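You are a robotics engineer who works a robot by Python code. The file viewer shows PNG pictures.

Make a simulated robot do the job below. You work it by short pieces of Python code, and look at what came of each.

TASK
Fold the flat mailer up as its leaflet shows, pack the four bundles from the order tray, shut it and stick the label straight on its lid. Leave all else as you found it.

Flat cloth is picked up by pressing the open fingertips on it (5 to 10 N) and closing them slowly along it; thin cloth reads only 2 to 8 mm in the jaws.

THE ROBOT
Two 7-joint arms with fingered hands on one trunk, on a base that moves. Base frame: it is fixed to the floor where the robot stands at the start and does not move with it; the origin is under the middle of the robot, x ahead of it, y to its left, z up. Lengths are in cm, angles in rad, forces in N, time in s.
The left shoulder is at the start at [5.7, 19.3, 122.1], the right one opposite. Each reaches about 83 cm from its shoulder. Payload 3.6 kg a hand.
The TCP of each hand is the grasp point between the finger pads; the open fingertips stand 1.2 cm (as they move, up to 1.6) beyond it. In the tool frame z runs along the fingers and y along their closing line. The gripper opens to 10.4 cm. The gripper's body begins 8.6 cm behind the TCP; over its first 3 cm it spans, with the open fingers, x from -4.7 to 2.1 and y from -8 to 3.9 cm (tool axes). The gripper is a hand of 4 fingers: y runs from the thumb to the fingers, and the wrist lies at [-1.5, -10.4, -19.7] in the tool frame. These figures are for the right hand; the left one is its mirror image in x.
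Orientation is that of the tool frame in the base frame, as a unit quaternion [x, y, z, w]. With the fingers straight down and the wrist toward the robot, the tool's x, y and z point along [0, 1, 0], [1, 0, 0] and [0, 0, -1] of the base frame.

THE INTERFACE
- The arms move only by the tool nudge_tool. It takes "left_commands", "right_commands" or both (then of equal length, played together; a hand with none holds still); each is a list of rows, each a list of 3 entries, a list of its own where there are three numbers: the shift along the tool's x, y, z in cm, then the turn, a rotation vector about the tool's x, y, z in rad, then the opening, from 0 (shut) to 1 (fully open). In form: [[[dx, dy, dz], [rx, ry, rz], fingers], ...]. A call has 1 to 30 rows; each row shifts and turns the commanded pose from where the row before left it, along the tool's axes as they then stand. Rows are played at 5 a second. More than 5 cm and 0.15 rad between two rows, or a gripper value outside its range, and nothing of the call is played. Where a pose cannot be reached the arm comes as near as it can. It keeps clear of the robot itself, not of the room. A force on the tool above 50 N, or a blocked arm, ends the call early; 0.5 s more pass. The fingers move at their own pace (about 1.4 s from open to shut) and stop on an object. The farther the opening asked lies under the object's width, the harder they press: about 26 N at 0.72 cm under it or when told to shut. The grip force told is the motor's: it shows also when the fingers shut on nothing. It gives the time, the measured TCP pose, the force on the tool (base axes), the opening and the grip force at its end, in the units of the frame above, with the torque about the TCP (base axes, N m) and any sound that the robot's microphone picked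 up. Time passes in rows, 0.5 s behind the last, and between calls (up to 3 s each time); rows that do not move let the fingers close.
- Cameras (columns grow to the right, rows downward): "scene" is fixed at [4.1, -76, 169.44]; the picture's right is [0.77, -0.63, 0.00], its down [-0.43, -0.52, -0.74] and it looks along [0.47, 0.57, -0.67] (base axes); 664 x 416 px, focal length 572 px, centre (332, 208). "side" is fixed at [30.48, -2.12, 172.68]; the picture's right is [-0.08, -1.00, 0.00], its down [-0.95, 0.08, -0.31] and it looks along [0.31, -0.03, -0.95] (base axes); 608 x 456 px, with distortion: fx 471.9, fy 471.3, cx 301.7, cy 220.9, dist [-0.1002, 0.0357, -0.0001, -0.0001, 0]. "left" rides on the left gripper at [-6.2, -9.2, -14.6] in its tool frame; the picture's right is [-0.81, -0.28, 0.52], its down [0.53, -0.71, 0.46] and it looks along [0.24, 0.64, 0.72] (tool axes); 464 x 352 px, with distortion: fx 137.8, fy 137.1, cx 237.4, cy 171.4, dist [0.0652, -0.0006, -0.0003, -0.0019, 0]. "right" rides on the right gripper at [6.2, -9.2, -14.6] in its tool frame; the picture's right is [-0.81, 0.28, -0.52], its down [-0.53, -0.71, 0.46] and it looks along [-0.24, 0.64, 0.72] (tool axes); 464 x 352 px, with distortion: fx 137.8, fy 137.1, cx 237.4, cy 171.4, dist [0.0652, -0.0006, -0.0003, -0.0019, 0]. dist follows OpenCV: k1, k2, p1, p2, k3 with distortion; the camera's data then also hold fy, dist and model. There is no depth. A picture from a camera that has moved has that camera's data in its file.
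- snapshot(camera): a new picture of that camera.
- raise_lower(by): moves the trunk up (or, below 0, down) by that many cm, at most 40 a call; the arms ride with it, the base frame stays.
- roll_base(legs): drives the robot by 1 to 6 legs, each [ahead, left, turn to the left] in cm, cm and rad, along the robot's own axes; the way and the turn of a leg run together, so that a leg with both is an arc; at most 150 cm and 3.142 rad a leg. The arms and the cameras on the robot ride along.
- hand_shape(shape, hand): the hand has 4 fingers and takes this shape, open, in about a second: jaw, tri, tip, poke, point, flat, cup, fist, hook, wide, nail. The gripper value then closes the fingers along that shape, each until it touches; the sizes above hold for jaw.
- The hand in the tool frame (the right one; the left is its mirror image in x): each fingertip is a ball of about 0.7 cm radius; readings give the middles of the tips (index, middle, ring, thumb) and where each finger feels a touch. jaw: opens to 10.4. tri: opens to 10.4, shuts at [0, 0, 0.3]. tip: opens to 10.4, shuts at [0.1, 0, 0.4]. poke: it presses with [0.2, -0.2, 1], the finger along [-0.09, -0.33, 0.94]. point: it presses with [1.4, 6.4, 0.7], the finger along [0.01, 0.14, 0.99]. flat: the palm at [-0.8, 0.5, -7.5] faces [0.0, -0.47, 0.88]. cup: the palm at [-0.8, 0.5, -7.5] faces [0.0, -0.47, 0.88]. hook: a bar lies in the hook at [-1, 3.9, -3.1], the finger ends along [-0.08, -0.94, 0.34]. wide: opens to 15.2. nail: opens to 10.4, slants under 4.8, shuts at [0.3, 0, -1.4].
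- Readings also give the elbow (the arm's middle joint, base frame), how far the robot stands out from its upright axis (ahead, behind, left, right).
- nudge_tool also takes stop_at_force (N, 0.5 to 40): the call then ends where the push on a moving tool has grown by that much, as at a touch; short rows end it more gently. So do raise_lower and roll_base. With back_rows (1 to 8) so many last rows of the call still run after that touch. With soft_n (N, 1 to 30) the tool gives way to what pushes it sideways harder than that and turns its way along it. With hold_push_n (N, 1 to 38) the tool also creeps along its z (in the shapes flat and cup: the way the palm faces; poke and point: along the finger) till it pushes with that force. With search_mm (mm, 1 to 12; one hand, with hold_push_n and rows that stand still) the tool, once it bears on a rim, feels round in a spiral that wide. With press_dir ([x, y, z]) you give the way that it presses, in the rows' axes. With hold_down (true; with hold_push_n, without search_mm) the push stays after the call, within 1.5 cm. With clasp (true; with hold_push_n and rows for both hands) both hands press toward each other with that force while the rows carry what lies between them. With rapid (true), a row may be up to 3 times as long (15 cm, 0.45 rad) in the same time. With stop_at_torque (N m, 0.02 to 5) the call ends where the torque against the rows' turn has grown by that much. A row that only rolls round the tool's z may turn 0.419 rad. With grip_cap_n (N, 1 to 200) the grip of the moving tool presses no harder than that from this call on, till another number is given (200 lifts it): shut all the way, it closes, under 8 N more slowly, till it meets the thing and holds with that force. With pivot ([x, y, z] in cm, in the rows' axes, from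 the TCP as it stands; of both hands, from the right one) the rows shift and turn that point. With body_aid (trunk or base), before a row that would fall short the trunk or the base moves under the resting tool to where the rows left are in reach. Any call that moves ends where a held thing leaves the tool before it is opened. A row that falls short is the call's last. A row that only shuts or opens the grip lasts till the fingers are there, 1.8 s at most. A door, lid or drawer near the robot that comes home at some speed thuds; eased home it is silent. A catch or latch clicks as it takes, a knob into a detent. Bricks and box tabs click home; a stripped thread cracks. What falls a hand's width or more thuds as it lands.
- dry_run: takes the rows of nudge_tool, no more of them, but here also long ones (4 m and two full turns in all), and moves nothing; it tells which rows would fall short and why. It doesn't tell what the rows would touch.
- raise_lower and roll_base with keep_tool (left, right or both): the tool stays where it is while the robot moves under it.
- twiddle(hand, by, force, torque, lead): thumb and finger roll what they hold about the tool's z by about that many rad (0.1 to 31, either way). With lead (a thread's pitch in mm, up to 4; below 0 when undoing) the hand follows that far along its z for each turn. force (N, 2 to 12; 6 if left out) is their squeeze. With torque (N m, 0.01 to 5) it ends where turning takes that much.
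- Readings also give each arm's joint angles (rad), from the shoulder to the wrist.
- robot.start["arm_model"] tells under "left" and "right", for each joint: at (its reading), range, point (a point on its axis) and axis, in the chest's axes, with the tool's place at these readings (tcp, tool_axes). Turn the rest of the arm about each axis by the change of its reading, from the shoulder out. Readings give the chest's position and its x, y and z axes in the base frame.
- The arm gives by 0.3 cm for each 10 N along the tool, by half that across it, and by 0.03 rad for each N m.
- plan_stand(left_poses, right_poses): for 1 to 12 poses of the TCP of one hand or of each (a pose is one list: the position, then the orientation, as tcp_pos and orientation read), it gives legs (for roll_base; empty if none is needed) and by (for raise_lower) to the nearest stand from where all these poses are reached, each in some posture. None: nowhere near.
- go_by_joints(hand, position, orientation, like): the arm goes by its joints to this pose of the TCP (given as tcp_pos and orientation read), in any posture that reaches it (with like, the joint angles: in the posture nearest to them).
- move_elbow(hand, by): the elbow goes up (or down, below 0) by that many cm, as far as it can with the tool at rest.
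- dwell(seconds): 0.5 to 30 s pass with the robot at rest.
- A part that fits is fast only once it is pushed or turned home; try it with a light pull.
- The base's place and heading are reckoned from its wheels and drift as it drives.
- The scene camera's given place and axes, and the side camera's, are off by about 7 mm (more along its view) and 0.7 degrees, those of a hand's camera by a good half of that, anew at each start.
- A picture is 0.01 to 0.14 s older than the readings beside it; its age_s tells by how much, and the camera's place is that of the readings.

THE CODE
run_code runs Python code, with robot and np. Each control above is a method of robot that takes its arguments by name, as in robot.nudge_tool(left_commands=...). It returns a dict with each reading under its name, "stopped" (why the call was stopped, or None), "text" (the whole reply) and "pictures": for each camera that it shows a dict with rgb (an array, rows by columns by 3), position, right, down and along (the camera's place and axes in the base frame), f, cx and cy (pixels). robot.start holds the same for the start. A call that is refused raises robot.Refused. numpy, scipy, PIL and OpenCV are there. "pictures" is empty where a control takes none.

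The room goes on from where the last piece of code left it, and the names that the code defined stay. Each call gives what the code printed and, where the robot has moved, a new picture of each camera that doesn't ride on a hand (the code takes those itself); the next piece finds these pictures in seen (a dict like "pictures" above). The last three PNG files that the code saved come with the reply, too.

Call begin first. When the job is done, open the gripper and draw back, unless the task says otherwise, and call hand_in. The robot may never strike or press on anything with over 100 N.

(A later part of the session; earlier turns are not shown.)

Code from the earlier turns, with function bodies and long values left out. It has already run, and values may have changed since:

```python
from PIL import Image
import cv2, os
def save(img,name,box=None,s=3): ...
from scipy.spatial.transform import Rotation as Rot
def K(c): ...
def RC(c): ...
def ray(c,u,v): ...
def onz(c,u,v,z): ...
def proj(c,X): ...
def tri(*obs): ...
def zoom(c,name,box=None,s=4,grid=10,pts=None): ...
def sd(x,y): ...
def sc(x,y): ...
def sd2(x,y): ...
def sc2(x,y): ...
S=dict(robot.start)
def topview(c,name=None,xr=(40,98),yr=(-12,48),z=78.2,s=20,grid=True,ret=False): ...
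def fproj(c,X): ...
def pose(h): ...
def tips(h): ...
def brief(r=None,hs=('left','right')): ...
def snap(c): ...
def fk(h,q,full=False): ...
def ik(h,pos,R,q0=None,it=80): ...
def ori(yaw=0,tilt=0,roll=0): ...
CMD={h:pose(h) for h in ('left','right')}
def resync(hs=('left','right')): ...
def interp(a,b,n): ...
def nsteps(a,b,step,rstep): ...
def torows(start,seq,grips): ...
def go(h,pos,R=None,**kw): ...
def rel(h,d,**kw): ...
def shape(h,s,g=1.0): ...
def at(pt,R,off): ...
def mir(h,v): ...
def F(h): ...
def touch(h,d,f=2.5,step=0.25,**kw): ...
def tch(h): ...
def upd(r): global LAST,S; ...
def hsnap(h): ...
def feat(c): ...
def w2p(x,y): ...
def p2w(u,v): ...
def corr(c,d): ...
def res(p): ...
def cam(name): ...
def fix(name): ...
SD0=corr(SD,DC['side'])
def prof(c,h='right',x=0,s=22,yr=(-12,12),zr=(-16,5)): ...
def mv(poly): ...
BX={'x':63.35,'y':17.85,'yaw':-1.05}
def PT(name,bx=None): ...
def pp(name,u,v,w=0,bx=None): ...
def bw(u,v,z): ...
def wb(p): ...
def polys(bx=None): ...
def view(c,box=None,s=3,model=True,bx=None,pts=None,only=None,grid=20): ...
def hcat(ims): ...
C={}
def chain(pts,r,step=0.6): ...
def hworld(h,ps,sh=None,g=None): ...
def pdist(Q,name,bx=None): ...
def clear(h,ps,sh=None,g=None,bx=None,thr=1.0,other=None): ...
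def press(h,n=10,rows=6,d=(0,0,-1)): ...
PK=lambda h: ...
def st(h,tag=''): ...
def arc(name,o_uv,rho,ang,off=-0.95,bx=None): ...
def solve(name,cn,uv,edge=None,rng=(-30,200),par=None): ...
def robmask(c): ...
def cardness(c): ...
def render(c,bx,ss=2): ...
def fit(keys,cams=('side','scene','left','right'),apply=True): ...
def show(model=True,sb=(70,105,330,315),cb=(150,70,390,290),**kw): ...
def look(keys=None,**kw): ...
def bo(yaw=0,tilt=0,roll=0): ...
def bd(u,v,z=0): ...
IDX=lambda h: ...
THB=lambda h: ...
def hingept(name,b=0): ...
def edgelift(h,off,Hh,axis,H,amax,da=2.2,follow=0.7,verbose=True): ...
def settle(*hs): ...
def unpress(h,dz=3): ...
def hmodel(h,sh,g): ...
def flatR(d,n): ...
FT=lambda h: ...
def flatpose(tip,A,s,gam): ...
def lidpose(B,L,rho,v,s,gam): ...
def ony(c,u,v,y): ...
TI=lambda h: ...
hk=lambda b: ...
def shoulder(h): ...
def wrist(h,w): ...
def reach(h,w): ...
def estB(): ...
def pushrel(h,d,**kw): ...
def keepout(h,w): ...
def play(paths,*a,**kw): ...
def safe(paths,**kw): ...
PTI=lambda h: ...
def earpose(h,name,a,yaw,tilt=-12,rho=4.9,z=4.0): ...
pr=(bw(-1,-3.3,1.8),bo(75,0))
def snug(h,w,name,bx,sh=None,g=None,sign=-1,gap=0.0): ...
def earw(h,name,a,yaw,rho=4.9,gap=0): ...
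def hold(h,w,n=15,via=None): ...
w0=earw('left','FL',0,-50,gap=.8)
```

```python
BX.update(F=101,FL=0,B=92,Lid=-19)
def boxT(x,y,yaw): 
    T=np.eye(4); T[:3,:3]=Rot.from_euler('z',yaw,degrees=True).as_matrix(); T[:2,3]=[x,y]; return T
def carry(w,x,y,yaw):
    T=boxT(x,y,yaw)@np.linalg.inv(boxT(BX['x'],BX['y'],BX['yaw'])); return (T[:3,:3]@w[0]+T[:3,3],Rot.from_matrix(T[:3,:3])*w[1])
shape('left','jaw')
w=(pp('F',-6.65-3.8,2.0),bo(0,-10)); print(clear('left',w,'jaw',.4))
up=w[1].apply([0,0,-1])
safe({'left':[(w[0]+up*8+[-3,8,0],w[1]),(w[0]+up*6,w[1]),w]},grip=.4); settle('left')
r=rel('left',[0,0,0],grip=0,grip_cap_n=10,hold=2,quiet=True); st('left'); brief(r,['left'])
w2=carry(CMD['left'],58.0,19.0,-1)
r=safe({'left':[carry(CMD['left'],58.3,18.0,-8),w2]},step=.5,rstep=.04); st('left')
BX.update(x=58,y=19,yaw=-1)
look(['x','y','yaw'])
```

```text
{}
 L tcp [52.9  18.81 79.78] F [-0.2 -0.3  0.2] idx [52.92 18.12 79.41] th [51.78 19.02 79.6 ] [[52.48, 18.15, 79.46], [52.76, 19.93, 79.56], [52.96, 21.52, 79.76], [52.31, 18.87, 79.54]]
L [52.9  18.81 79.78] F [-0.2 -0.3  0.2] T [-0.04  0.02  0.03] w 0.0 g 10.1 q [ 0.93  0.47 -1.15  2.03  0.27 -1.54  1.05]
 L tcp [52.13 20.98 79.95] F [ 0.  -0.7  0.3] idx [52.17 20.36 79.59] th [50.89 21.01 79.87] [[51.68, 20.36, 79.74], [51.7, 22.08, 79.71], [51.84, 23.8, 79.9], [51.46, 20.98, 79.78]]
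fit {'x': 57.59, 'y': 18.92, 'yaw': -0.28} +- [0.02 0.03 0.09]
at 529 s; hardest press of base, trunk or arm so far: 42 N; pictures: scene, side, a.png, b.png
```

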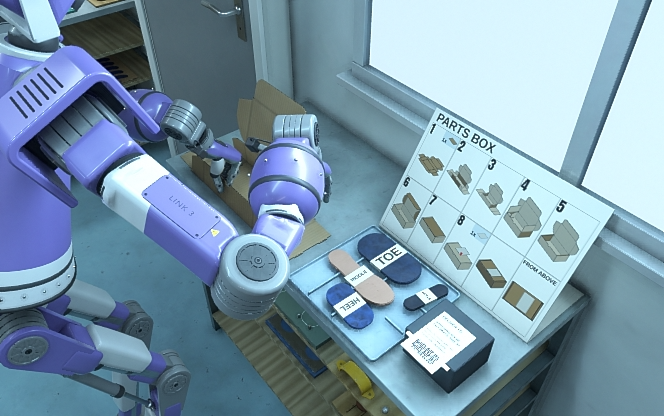

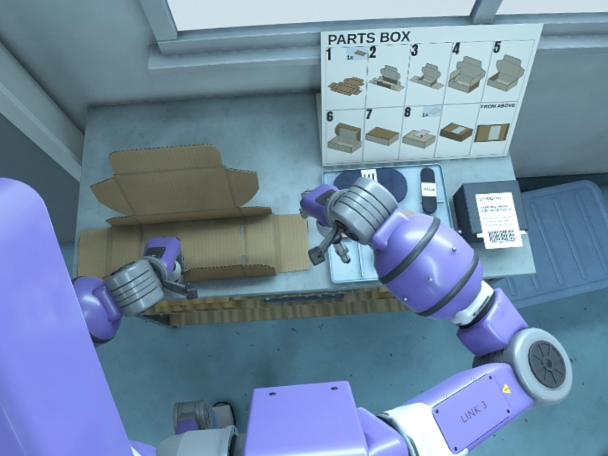

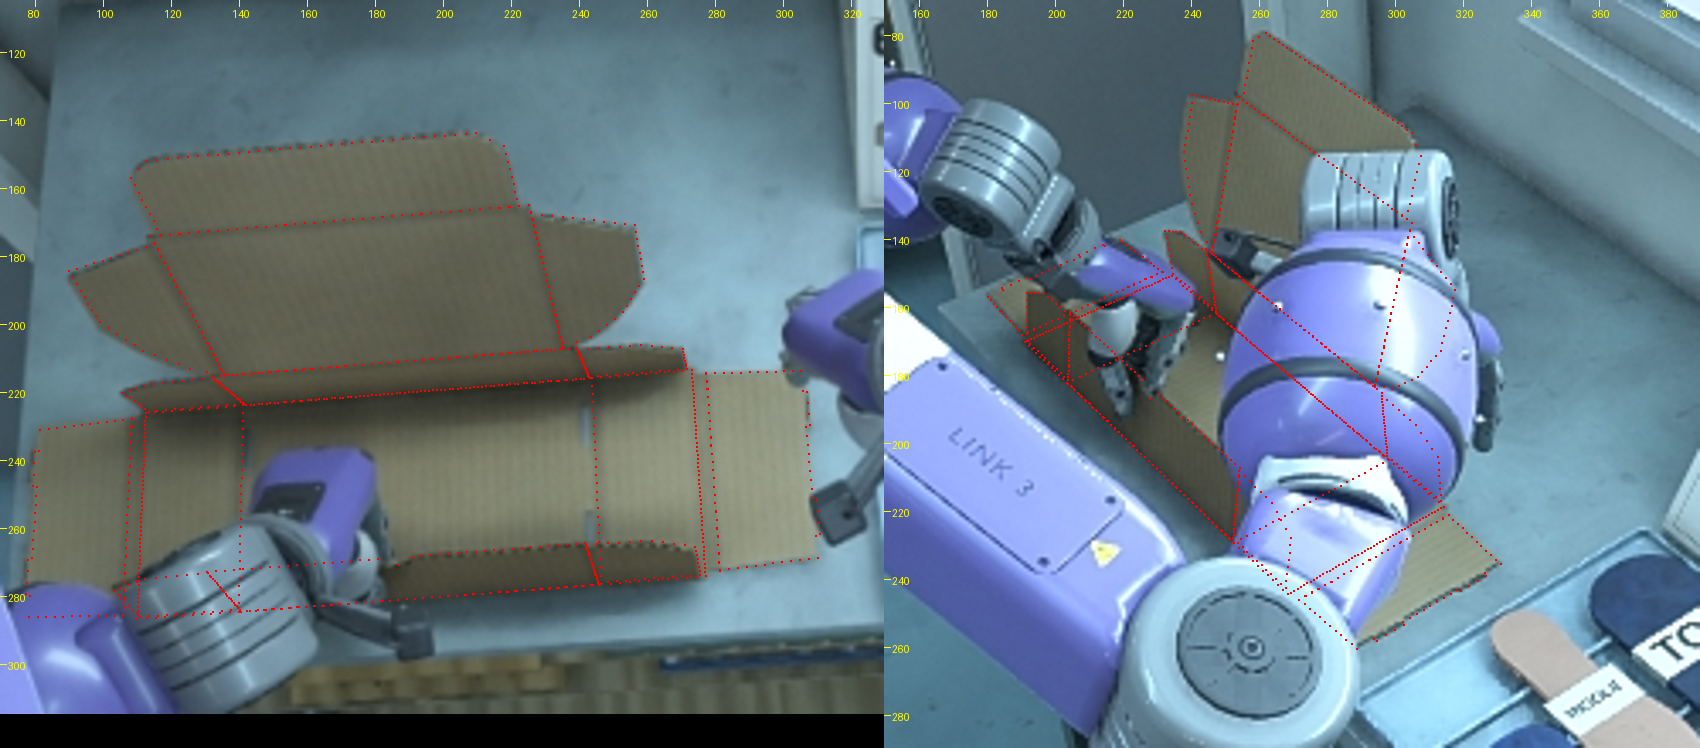

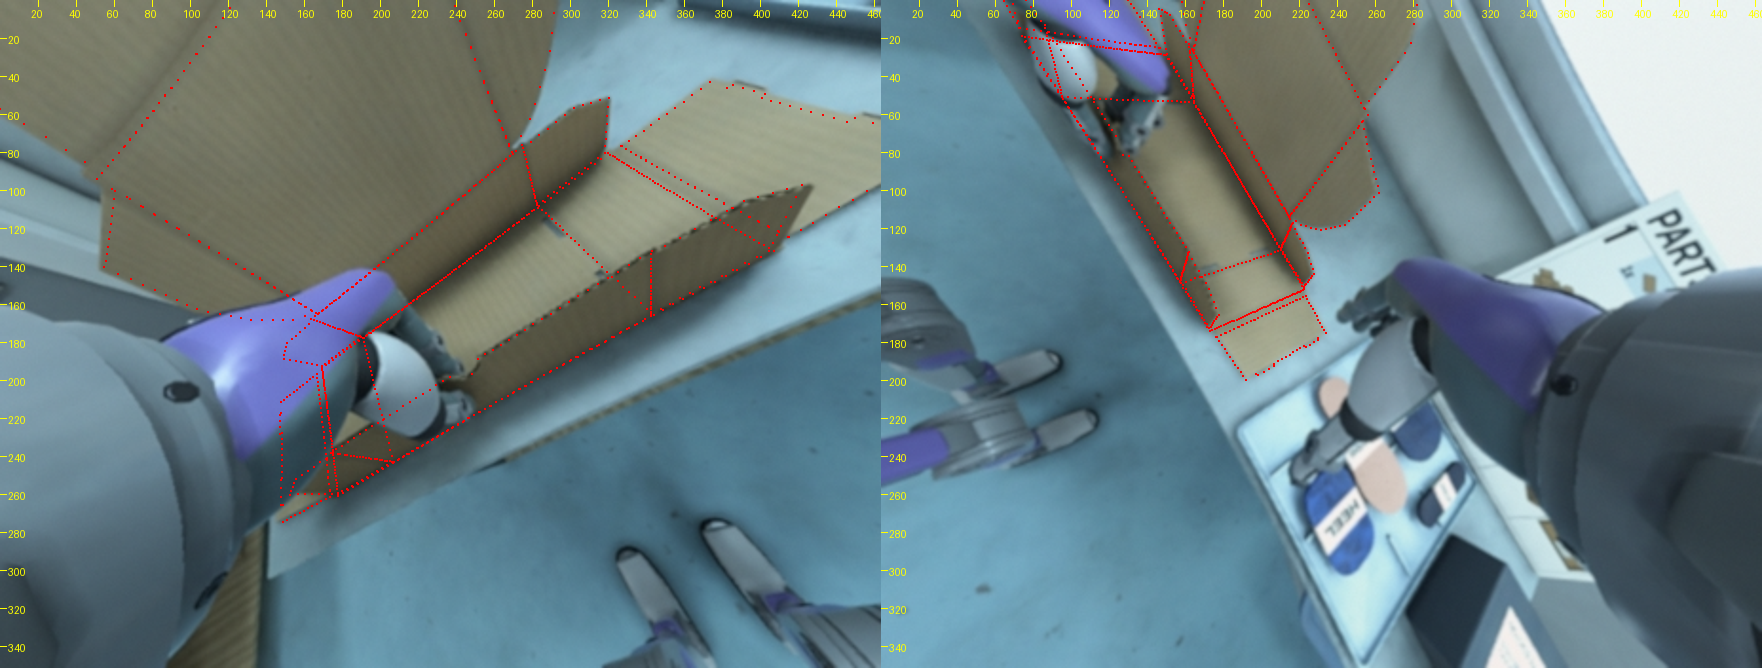

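```python
rel('left',[0,0,0],grip=.4,hold=2,quiet=True)
def fin(a,v=2.0,gap=0):
    w=at(arc('F',v,5.2,a,1.0),bo(0,-5),mir('left',[0.6,2.8,.4])); return snug('left',w,'F',dict(BX,F=a),'jaw',.4,sign=1,gap=gap) if False else w
pr=(bw(0.8,-6,1.6),bo(75,0))
print(clear('left',fin(105),'jaw',.4,other=[pr,'jaw',0]),clear('left',fin(60),'jaw',.4,bx=dict(BX,F=60),other=[pr,'jaw',0]),clear('right',pr,'jaw',0))
safe({'left':[fin(106)]},step=.6)
rel('right',[0,0,0],grip=0,grip_cap_n=8,quiet=True)
hold('right',pr,22,via=[(bw(-3,-14,12),bo(55,-5))])
for a in (95,85,75,68,62):
    safe({'left':[fin(a)]},step=.4); st('left',a)
BX['F']=62; c1=view(cam('right'),None,1.9); c2=view(cam('side'),(70,150,330,315),3.4); Image.fromarray(hcat([c1,c2])).save('c.png')
safe({'left':[fin(a) for a in (75,90,104)]},step=.6); BX['F']=90
look(['x','y','yaw'])
```

```text
{'F-mid': 0.5, 'F-index': 0.5, 'HH index/index': 3.3} {'F-mid': 0.1, 'F-index': 0.1, 'HH index/index': 6.1} {'base-mid': 0.2, 'base-thumb': 0.4, 'base-index': 0.2, 'B-mid': 0.7, 'Lid-mid': 0.7, 'table-mid': 0.5, 'table-thumb': 0.7, 'table-index': 0.5}
hold R tcp [58.5  12.83 77.34] F [-3.6 -2.4 23.4] idx [58.1  13.61 77.09] th [58.48 12.66 77.12] [None, [59.16, 12.67, 76.59], None, [58.1, 12.51, 76.49]]
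95 L tcp [49.72 21.36 82.07] F [-0.1  0.2  0.5] idx [52.47 20.76 81.46] th [46.82 21.3  81.98] None
85 L tcp [48.88 21.36 81.99] F [ 0.8 -0.3 -0.4] idx [51.63 20.76 81.38] th [45.98 21.3  81.9 ] [[51.12, 20.73, 81.42], [51.1, 22.45, 81.33], None, None]
75 L tcp [47.74 21.43 82.16] F [ 1.4 -0.8  0.9] idx [50.42 20.82 81.47] th [44.84 21.38 82.07] [[49.85, 20.76, 81.33], [49.86, 22.53, 81.45], None, None]
68 L tcp [47.38 21.36 82.05] F [ 2.  -0.5  0.5] idx [50.12 20.75 81.44] th [44.48 21.31 81.96] [[49.53, 20.78, 81.22], [49.48, 22.5, 81.29], None, None]
62 L tcp [46.74 21.3  81.91] F [ 1.4  0.9 -0.1] idx [49.48 20.69 81.3 ] th [43.84 21.25 81.82] [[48.93, 20.59, 81.06], [49.06, 22.37, 80.99], None, None]
fit {'x': 57.21, 'y': 19.03, 'yaw': 0.01} +- [0.02 0.03 0.07]
at 552 s; hardest press of base, trunk or arm so far: 42 N; pictures: scene, side, c.png, a.png, b.png
```

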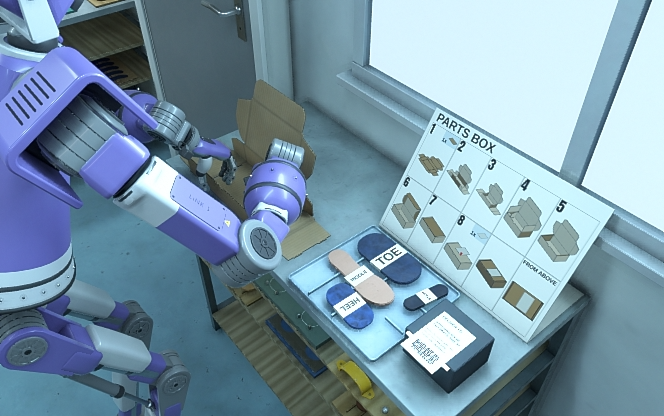

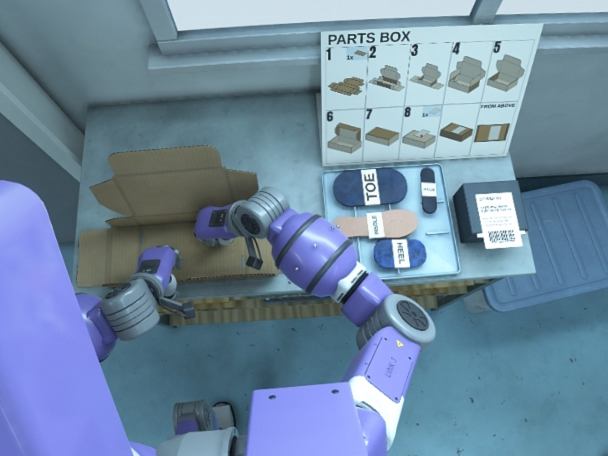

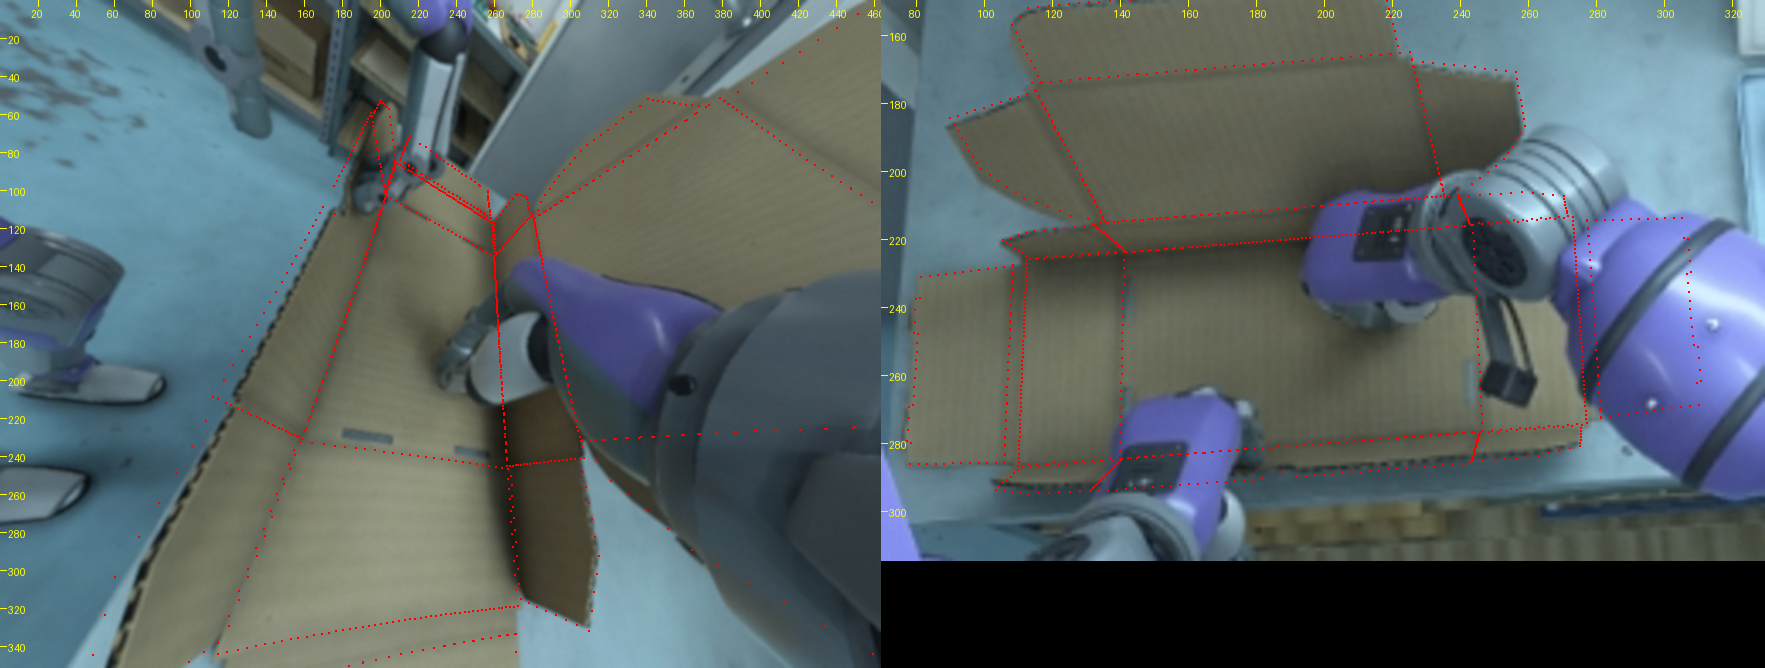

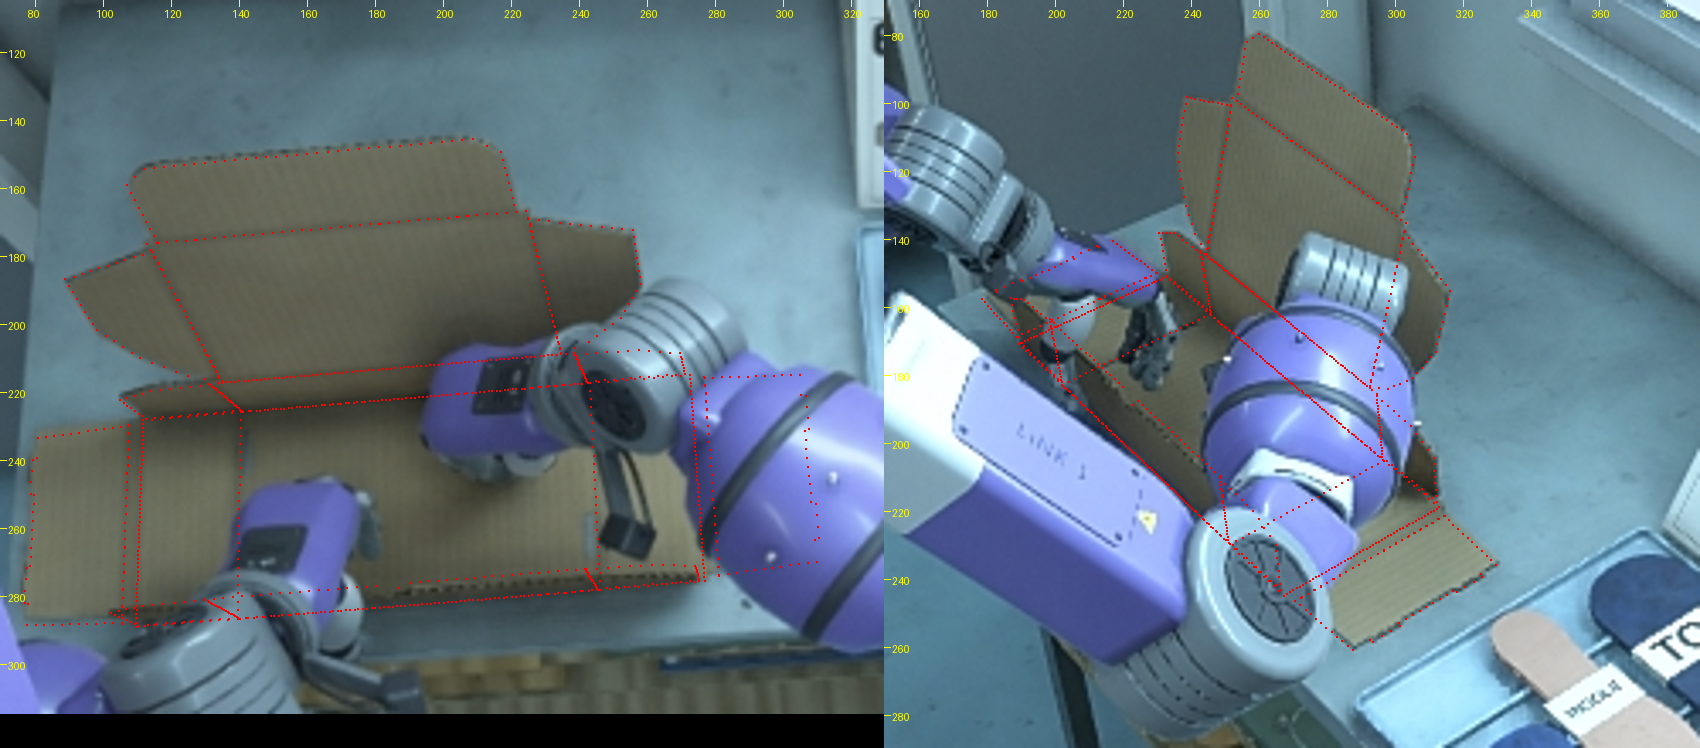

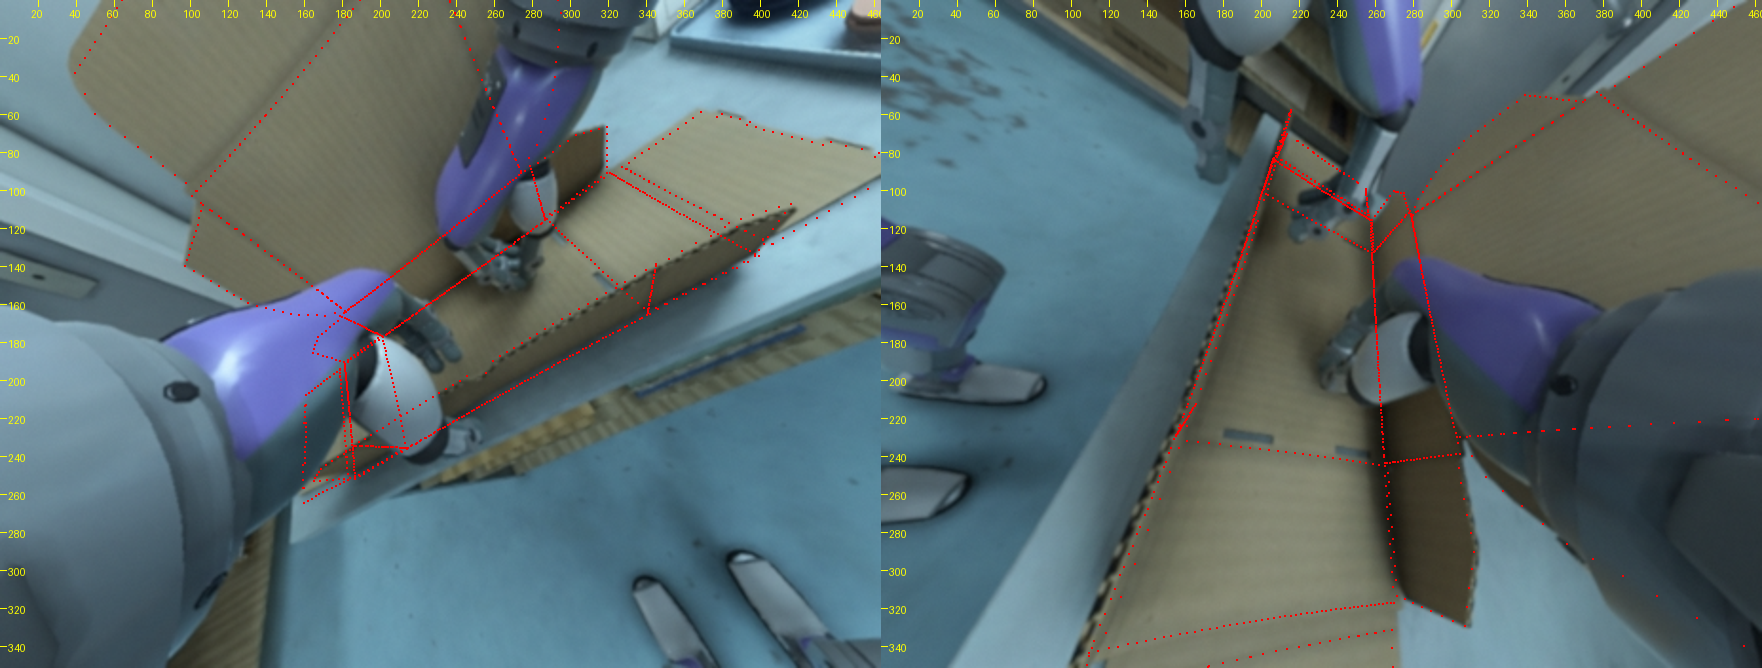

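```python
fit(['x','y','yaw','B','Lid'])
def fout(a,v=2.5):
    w=at(arc('F',v,5.2,a,-1.0),bo(0,0),mir('left',[0.0,-2.9,.27])); return w
print(clear('left',fout(128),'jaw',.4,bx=dict(BX,F=128),other=1,thr=.6))
safe({'left':[fout(a,6) for a in (80,)]},step=.6)
print(clear('left',fout(128,6),'jaw',.4,bx=dict(BX,F=128),other=1,thr=.6))
for a in (100,115,126):
    safe({'left':[fout(a-7,6),fout(a,6)]},step=.4); st('left',a)
upd(robot.dwell(seconds=2))
safe({'left':[fout(a,6) for a in (110,90,72)]},step=.6); rel('left',[0,0,3],quiet=True); rel('left',[0,10,3],quiet=True)
BX['F']=88; look(['x','y','yaw','B','Lid'])
```

```text
fit {'x': 57.2, 'y': 19.02, 'yaw': -0.15, 'B': 88.51, 'Lid': -13.55} +- [0.02 0.03 0.07 0.16 0.2 ]
{'F-thumb': 0.1, 'HH index/palm': 2.9}
{'F-thumb': 0.1, 'HH index/palm': 6.3}
100 L tcp [53.4  24.83 81.8 ] F [ 0.5 -0.1  0.6] idx [56.18 24.22 81.42] th [50.52 24.78 81.47] [None, None, None, [51.22, 24.89, 81.57]]
115 L tcp [54.7  24.9  81.61] F [-1.2  0.2  0.7] idx [57.48 24.29 81.23] th [51.71 24.95 81.34] [None, None, None, [52.47, 24.96, 81.15]]
126 L tcp [55.49 24.98 81.23] F [-3.   0.9  0.5] idx [58.27 24.37 80.85] th [52.5  25.03 80.96] [None, None, None, [53.05, 25.0, 80.64]]
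fit {'x': 57.54, 'y': 19.01, 'yaw': -0.4, 'B': 93.28, 'Lid': -19.73} +- [0.02 0.04 0.08 0.21 0.3 ]
at 563 s; hardest press of base, trunk or arm so far: 42 N; pictures: scene, side, a.png, b.png
```

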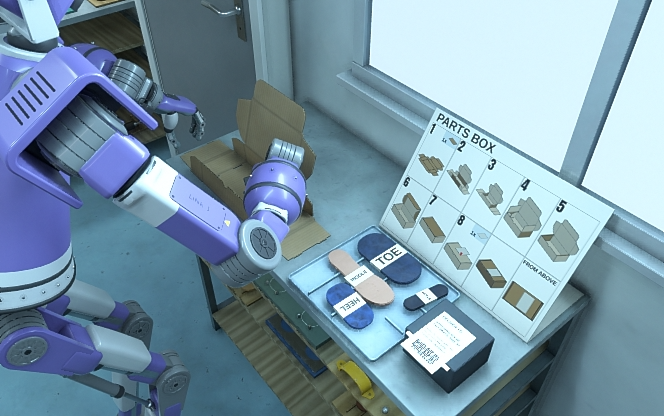

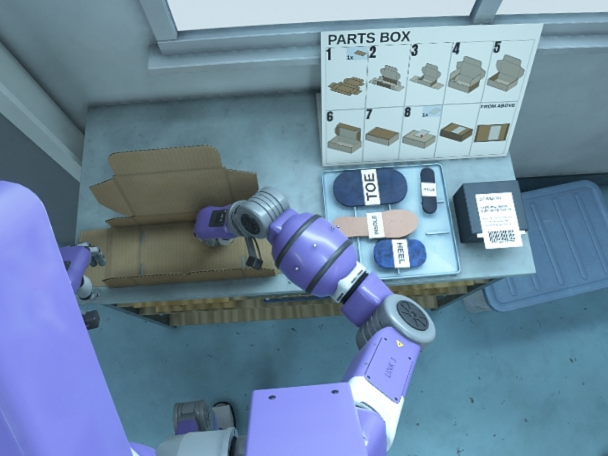

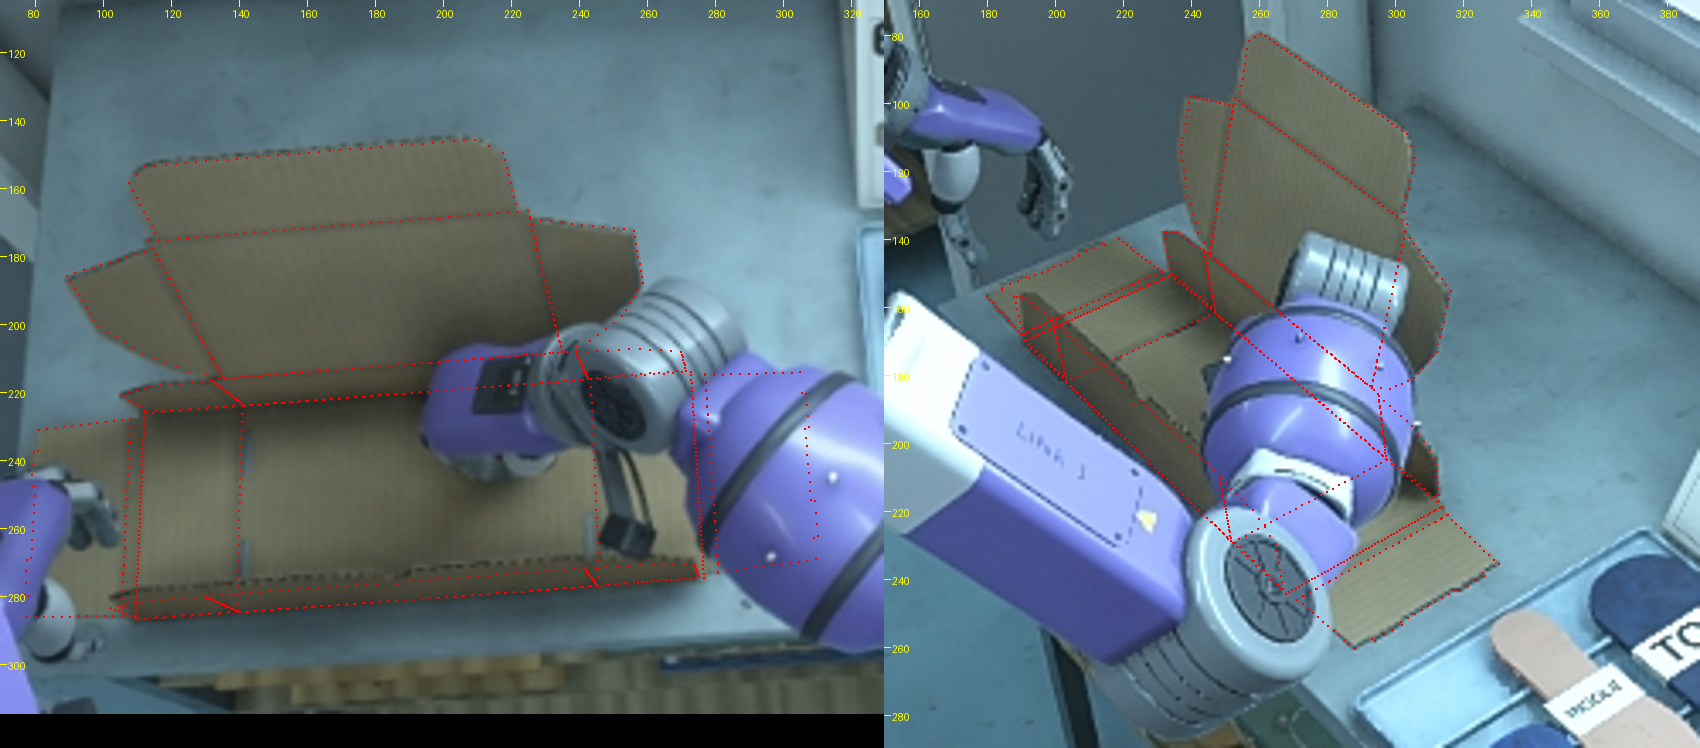

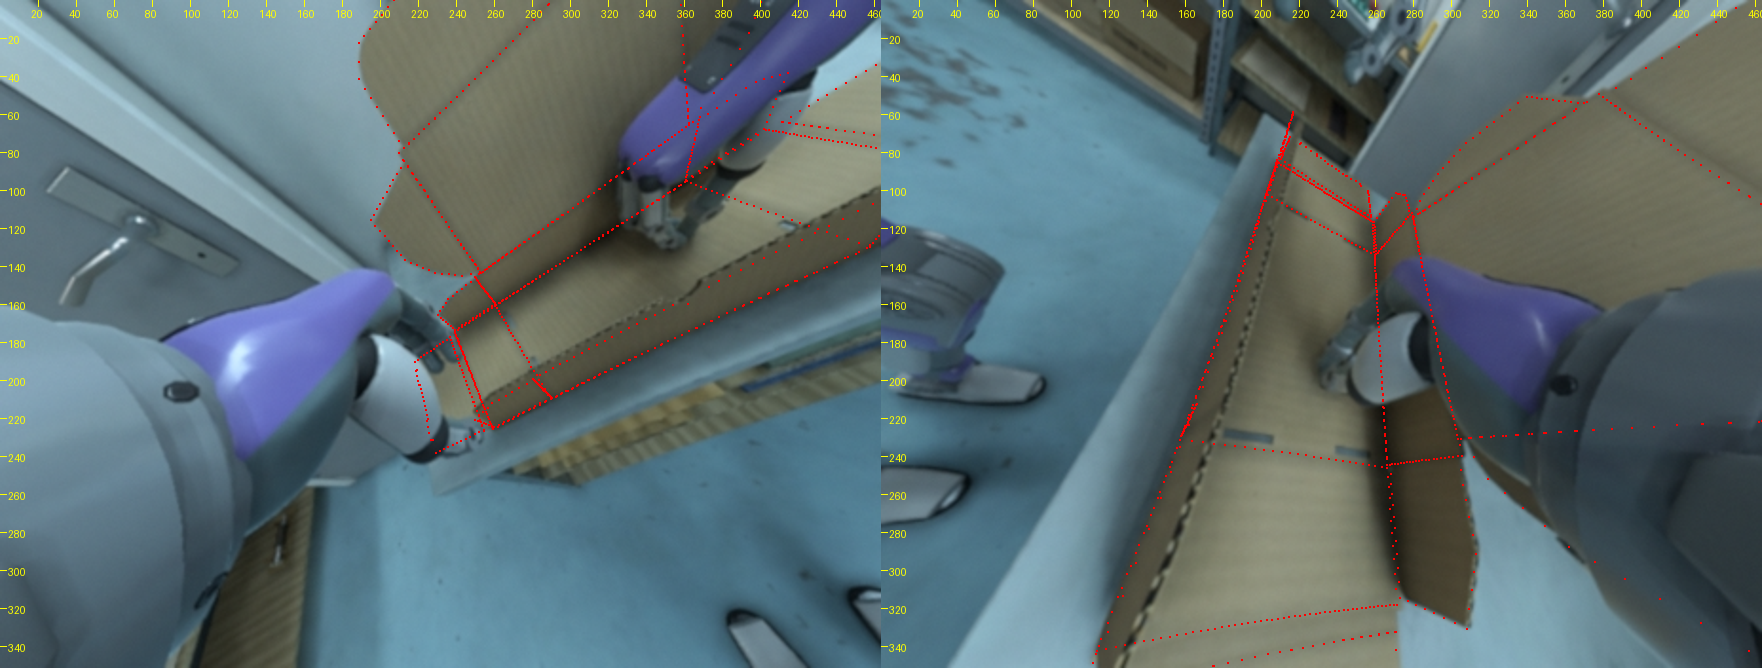

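```python
BX.update(x=57.5,y=19.0,yaw=-.3,B=92.5,Lid=-19,F=96)
w=fin(100,6); safe({'left':[(w[0]+[0,0,5],w[1]),w,fin(90,6),fin(81,6)]},step=1); st('left'); safe({'left':[fin(98,6)]},step=1); rel('left',[0,0,4],quiet=True); rel('left',[0,10,2],quiet=True)
BX['F']=87
shape('left','point')
def earw(h,name,a,yaw,rho=5.0,gap=0,z=1.5,tilt=12):
    w=at(arc(name,(-1 if name[0]=='F' else 1)*(6.5+z),rho,a,-1.4),bo(yaw,tilt),PTI(h)); return snug(h,w,name,dict(BX,**{name:a}),'point',1,gap=gap)
yf=lambda a:-10-a*.68
for a in (0,30,60,90,110,130):
    w=earw('left','FL',a,yf(a)); print(a,reach('left',w),wb(w[0]+w[1].apply(PTI('left'))),clear('left',w,'point',1,bx=dict(BX,FL=a),other=1,thr=.7))
w0=earw('left','FL',0,yf(0),gap=.8)
print(play({'left':[(w0[0]+[0,0,7],w0[1]),w0]+[earw('left','FL',a,yf(a)) for a in range(0,131,13)]},dry=True))
look()
```

```text
L tcp [48.28 25.57 82.  ] F [ 1.6 -0.6 -0.5] idx [51.03 24.97 81.4 ] th [45.44 25.59 81.97] [[50.45, 24.97, 81.37], [50.42, 26.68, 81.29], None, None]
0 31.0 [-7.74 16.    1.44] {'FL-index': 0.0, 'HH index/index': 19.5}
30 34.9 [-5.09 15.83  1.58] {'FL-index': 0.0, 'SL-index': 0.6, 'HH index/index': 18.3}
60 40.2 [-2.88 14.33  1.7 ] {'FL-index': 0.0, 'HH index/index': 16.3}
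90 45.4 [-1.73 11.91  1.76] {'FL-index': 0.0, 'HH index/index': 13.7}
110 48.5 [-1.73 10.11  1.76] {'FL-index': 0.0, 'HH index/index': 11.9}
130 51.2 [-2.34  8.45  1.73] {'FL-index': 0.0, 'HH index/index': 10.5}
left hand would fall short: row 1, 2, 3 (row 1: joint 4 at its end (1 is at the shoulder); short by 1.0 cm and 0.035 rad; another posture of the arm reaches the last pose; with body_aid the robot looks for a place from which the rows are in reach)
left fingertips at the last pose, as now bent (base frame): [[55.1, 27.0, 77.9], [58.8, 34.9, 81.7], [60.3, 35.0, 81.7], [55.3, 30.9, 79.7]]
at 571 s; hardest press of base, trunk or arm so far: 42 N; pictures: scene, side, a.png, b.png
```

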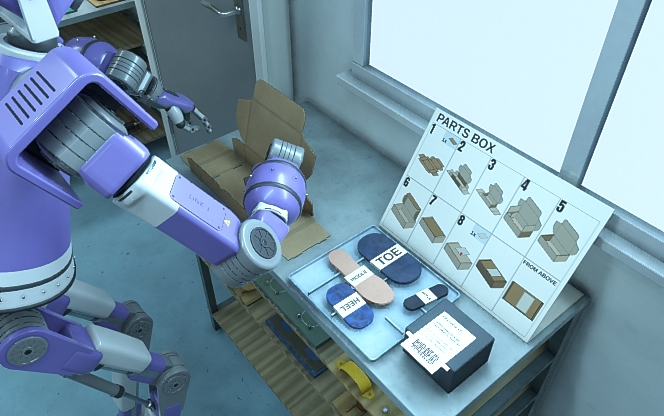

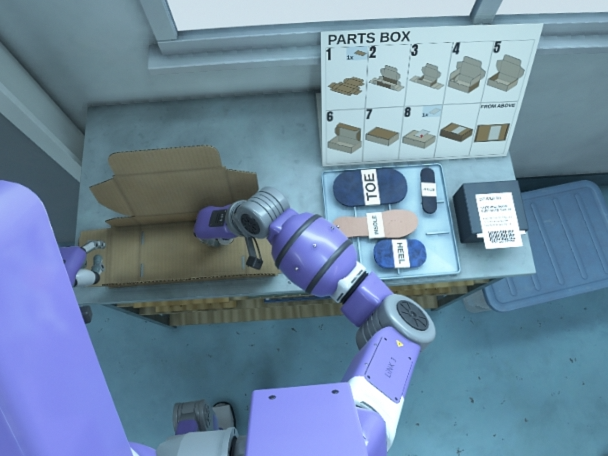

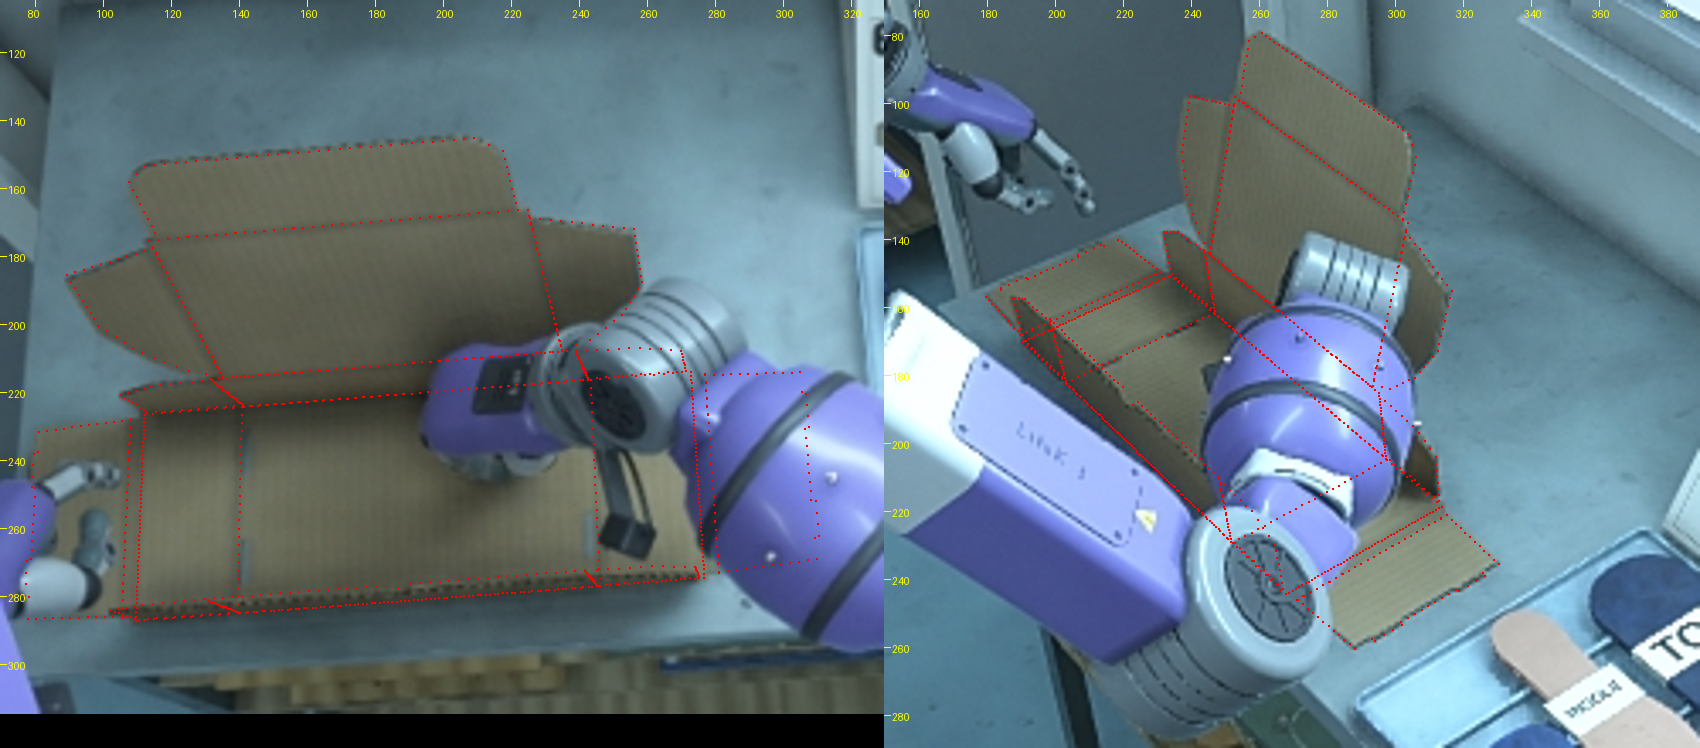

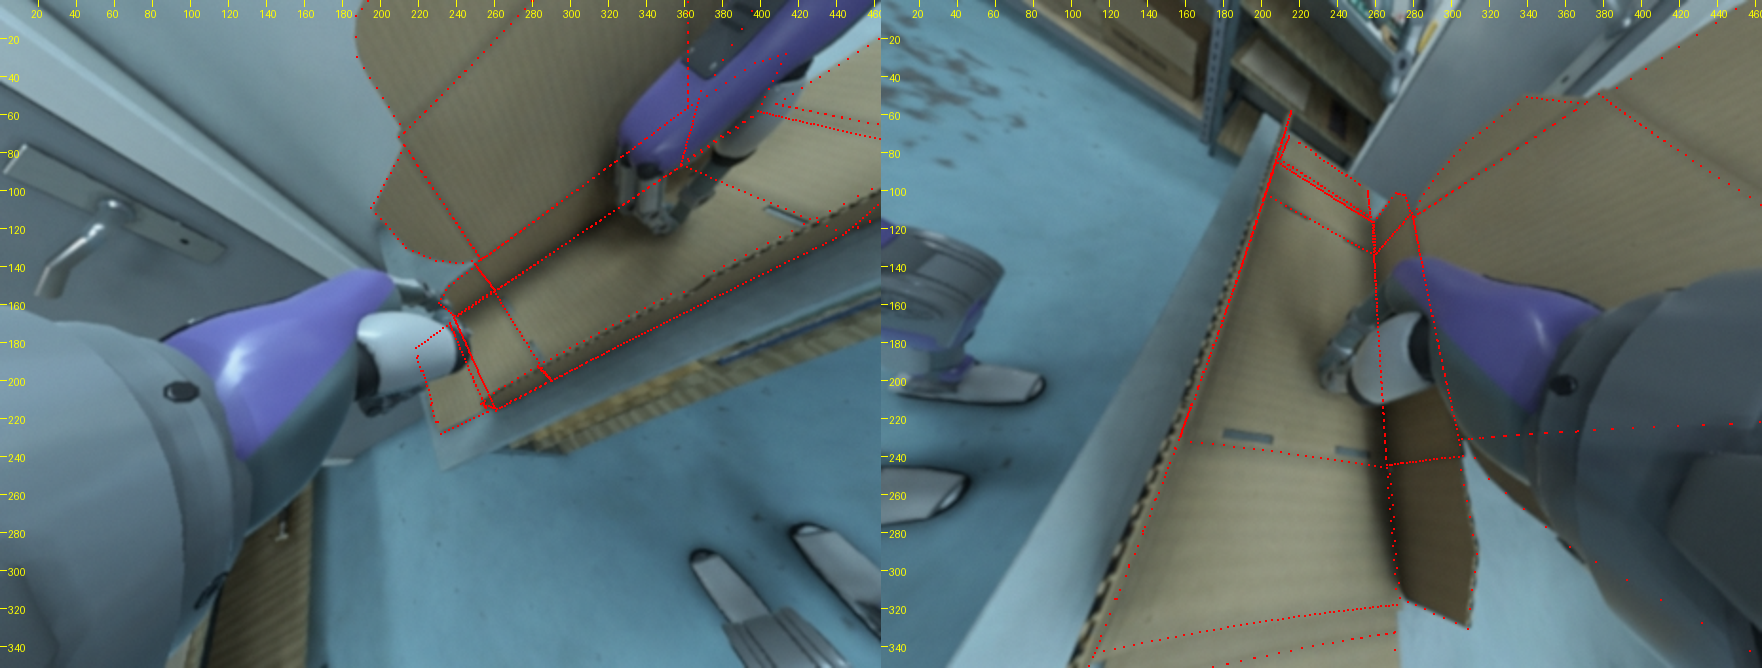

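```python
BX['F']=85.5
yf=lambda a:-20-a*.6
w0=earw('left','FL',0,yf(0),gap=.8)
safe({'left':[at(bw(-4,21,10),bo(-50,0),PTI('left')),at(bw(-9,19.5,5),bo(-40,6),PTI('left')),w0]},step=2); settle('left')
for a in (0,10,20,30,45,60):
    safe({'left':[earw('left','FL',a,yf(a))]},step=.4); st('left',a)
    if np.linalg.norm(F('left'))>4.5: break
BX['FL']=a; look()
```

```text
0 L tcp [44.48 38.3  76.23] F [-0.7  0.8 -0.1] idx [49.8  34.83 77.5 ] th [46.01 35.83 79.43] None
10 L tcp [45.85 38.85 76.16] F [-0.9 -0.6 -0.1] idx [50.68 34.95 77.41] th [47.13 36.25 79.38] [[51.52, 34.82, 77.14], None, None, None]
20 L tcp [47.17 39.49 76.33] F [-1.   0.6 -0.2] idx [51.54 35.09 77.59] th [48.17 36.78 79.55] [[52.37, 35.03, 77.21], None, None, None]
30 L tcp [48.46 39.7  76.25] F [-0.5  0.4 -1. ] idx [52.48 34.74 77.54] th [49.16 36.87 79.45] [[53.25, 34.56, 77.23], None, None, None]
45 L tcp [50.46 39.56 76.38] F [-0.6  1.4  0.5] idx [53.66 34.03 77.66] th [50.72 36.66 79.58] [[54.4, 33.75, 77.33], None, None, None]
60 L tcp [52.29 38.97 76.33] F [ 0.5  0.6 -0.6] idx [54.58 33.01 77.62] th [52.09 36.07 79.54] [[54.98, 32.53, 77.32], None, None, None]
at 584 s; hardest press of base, trunk or arm so far: 42 N; pictures: scene, side, a.png, b.png
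```

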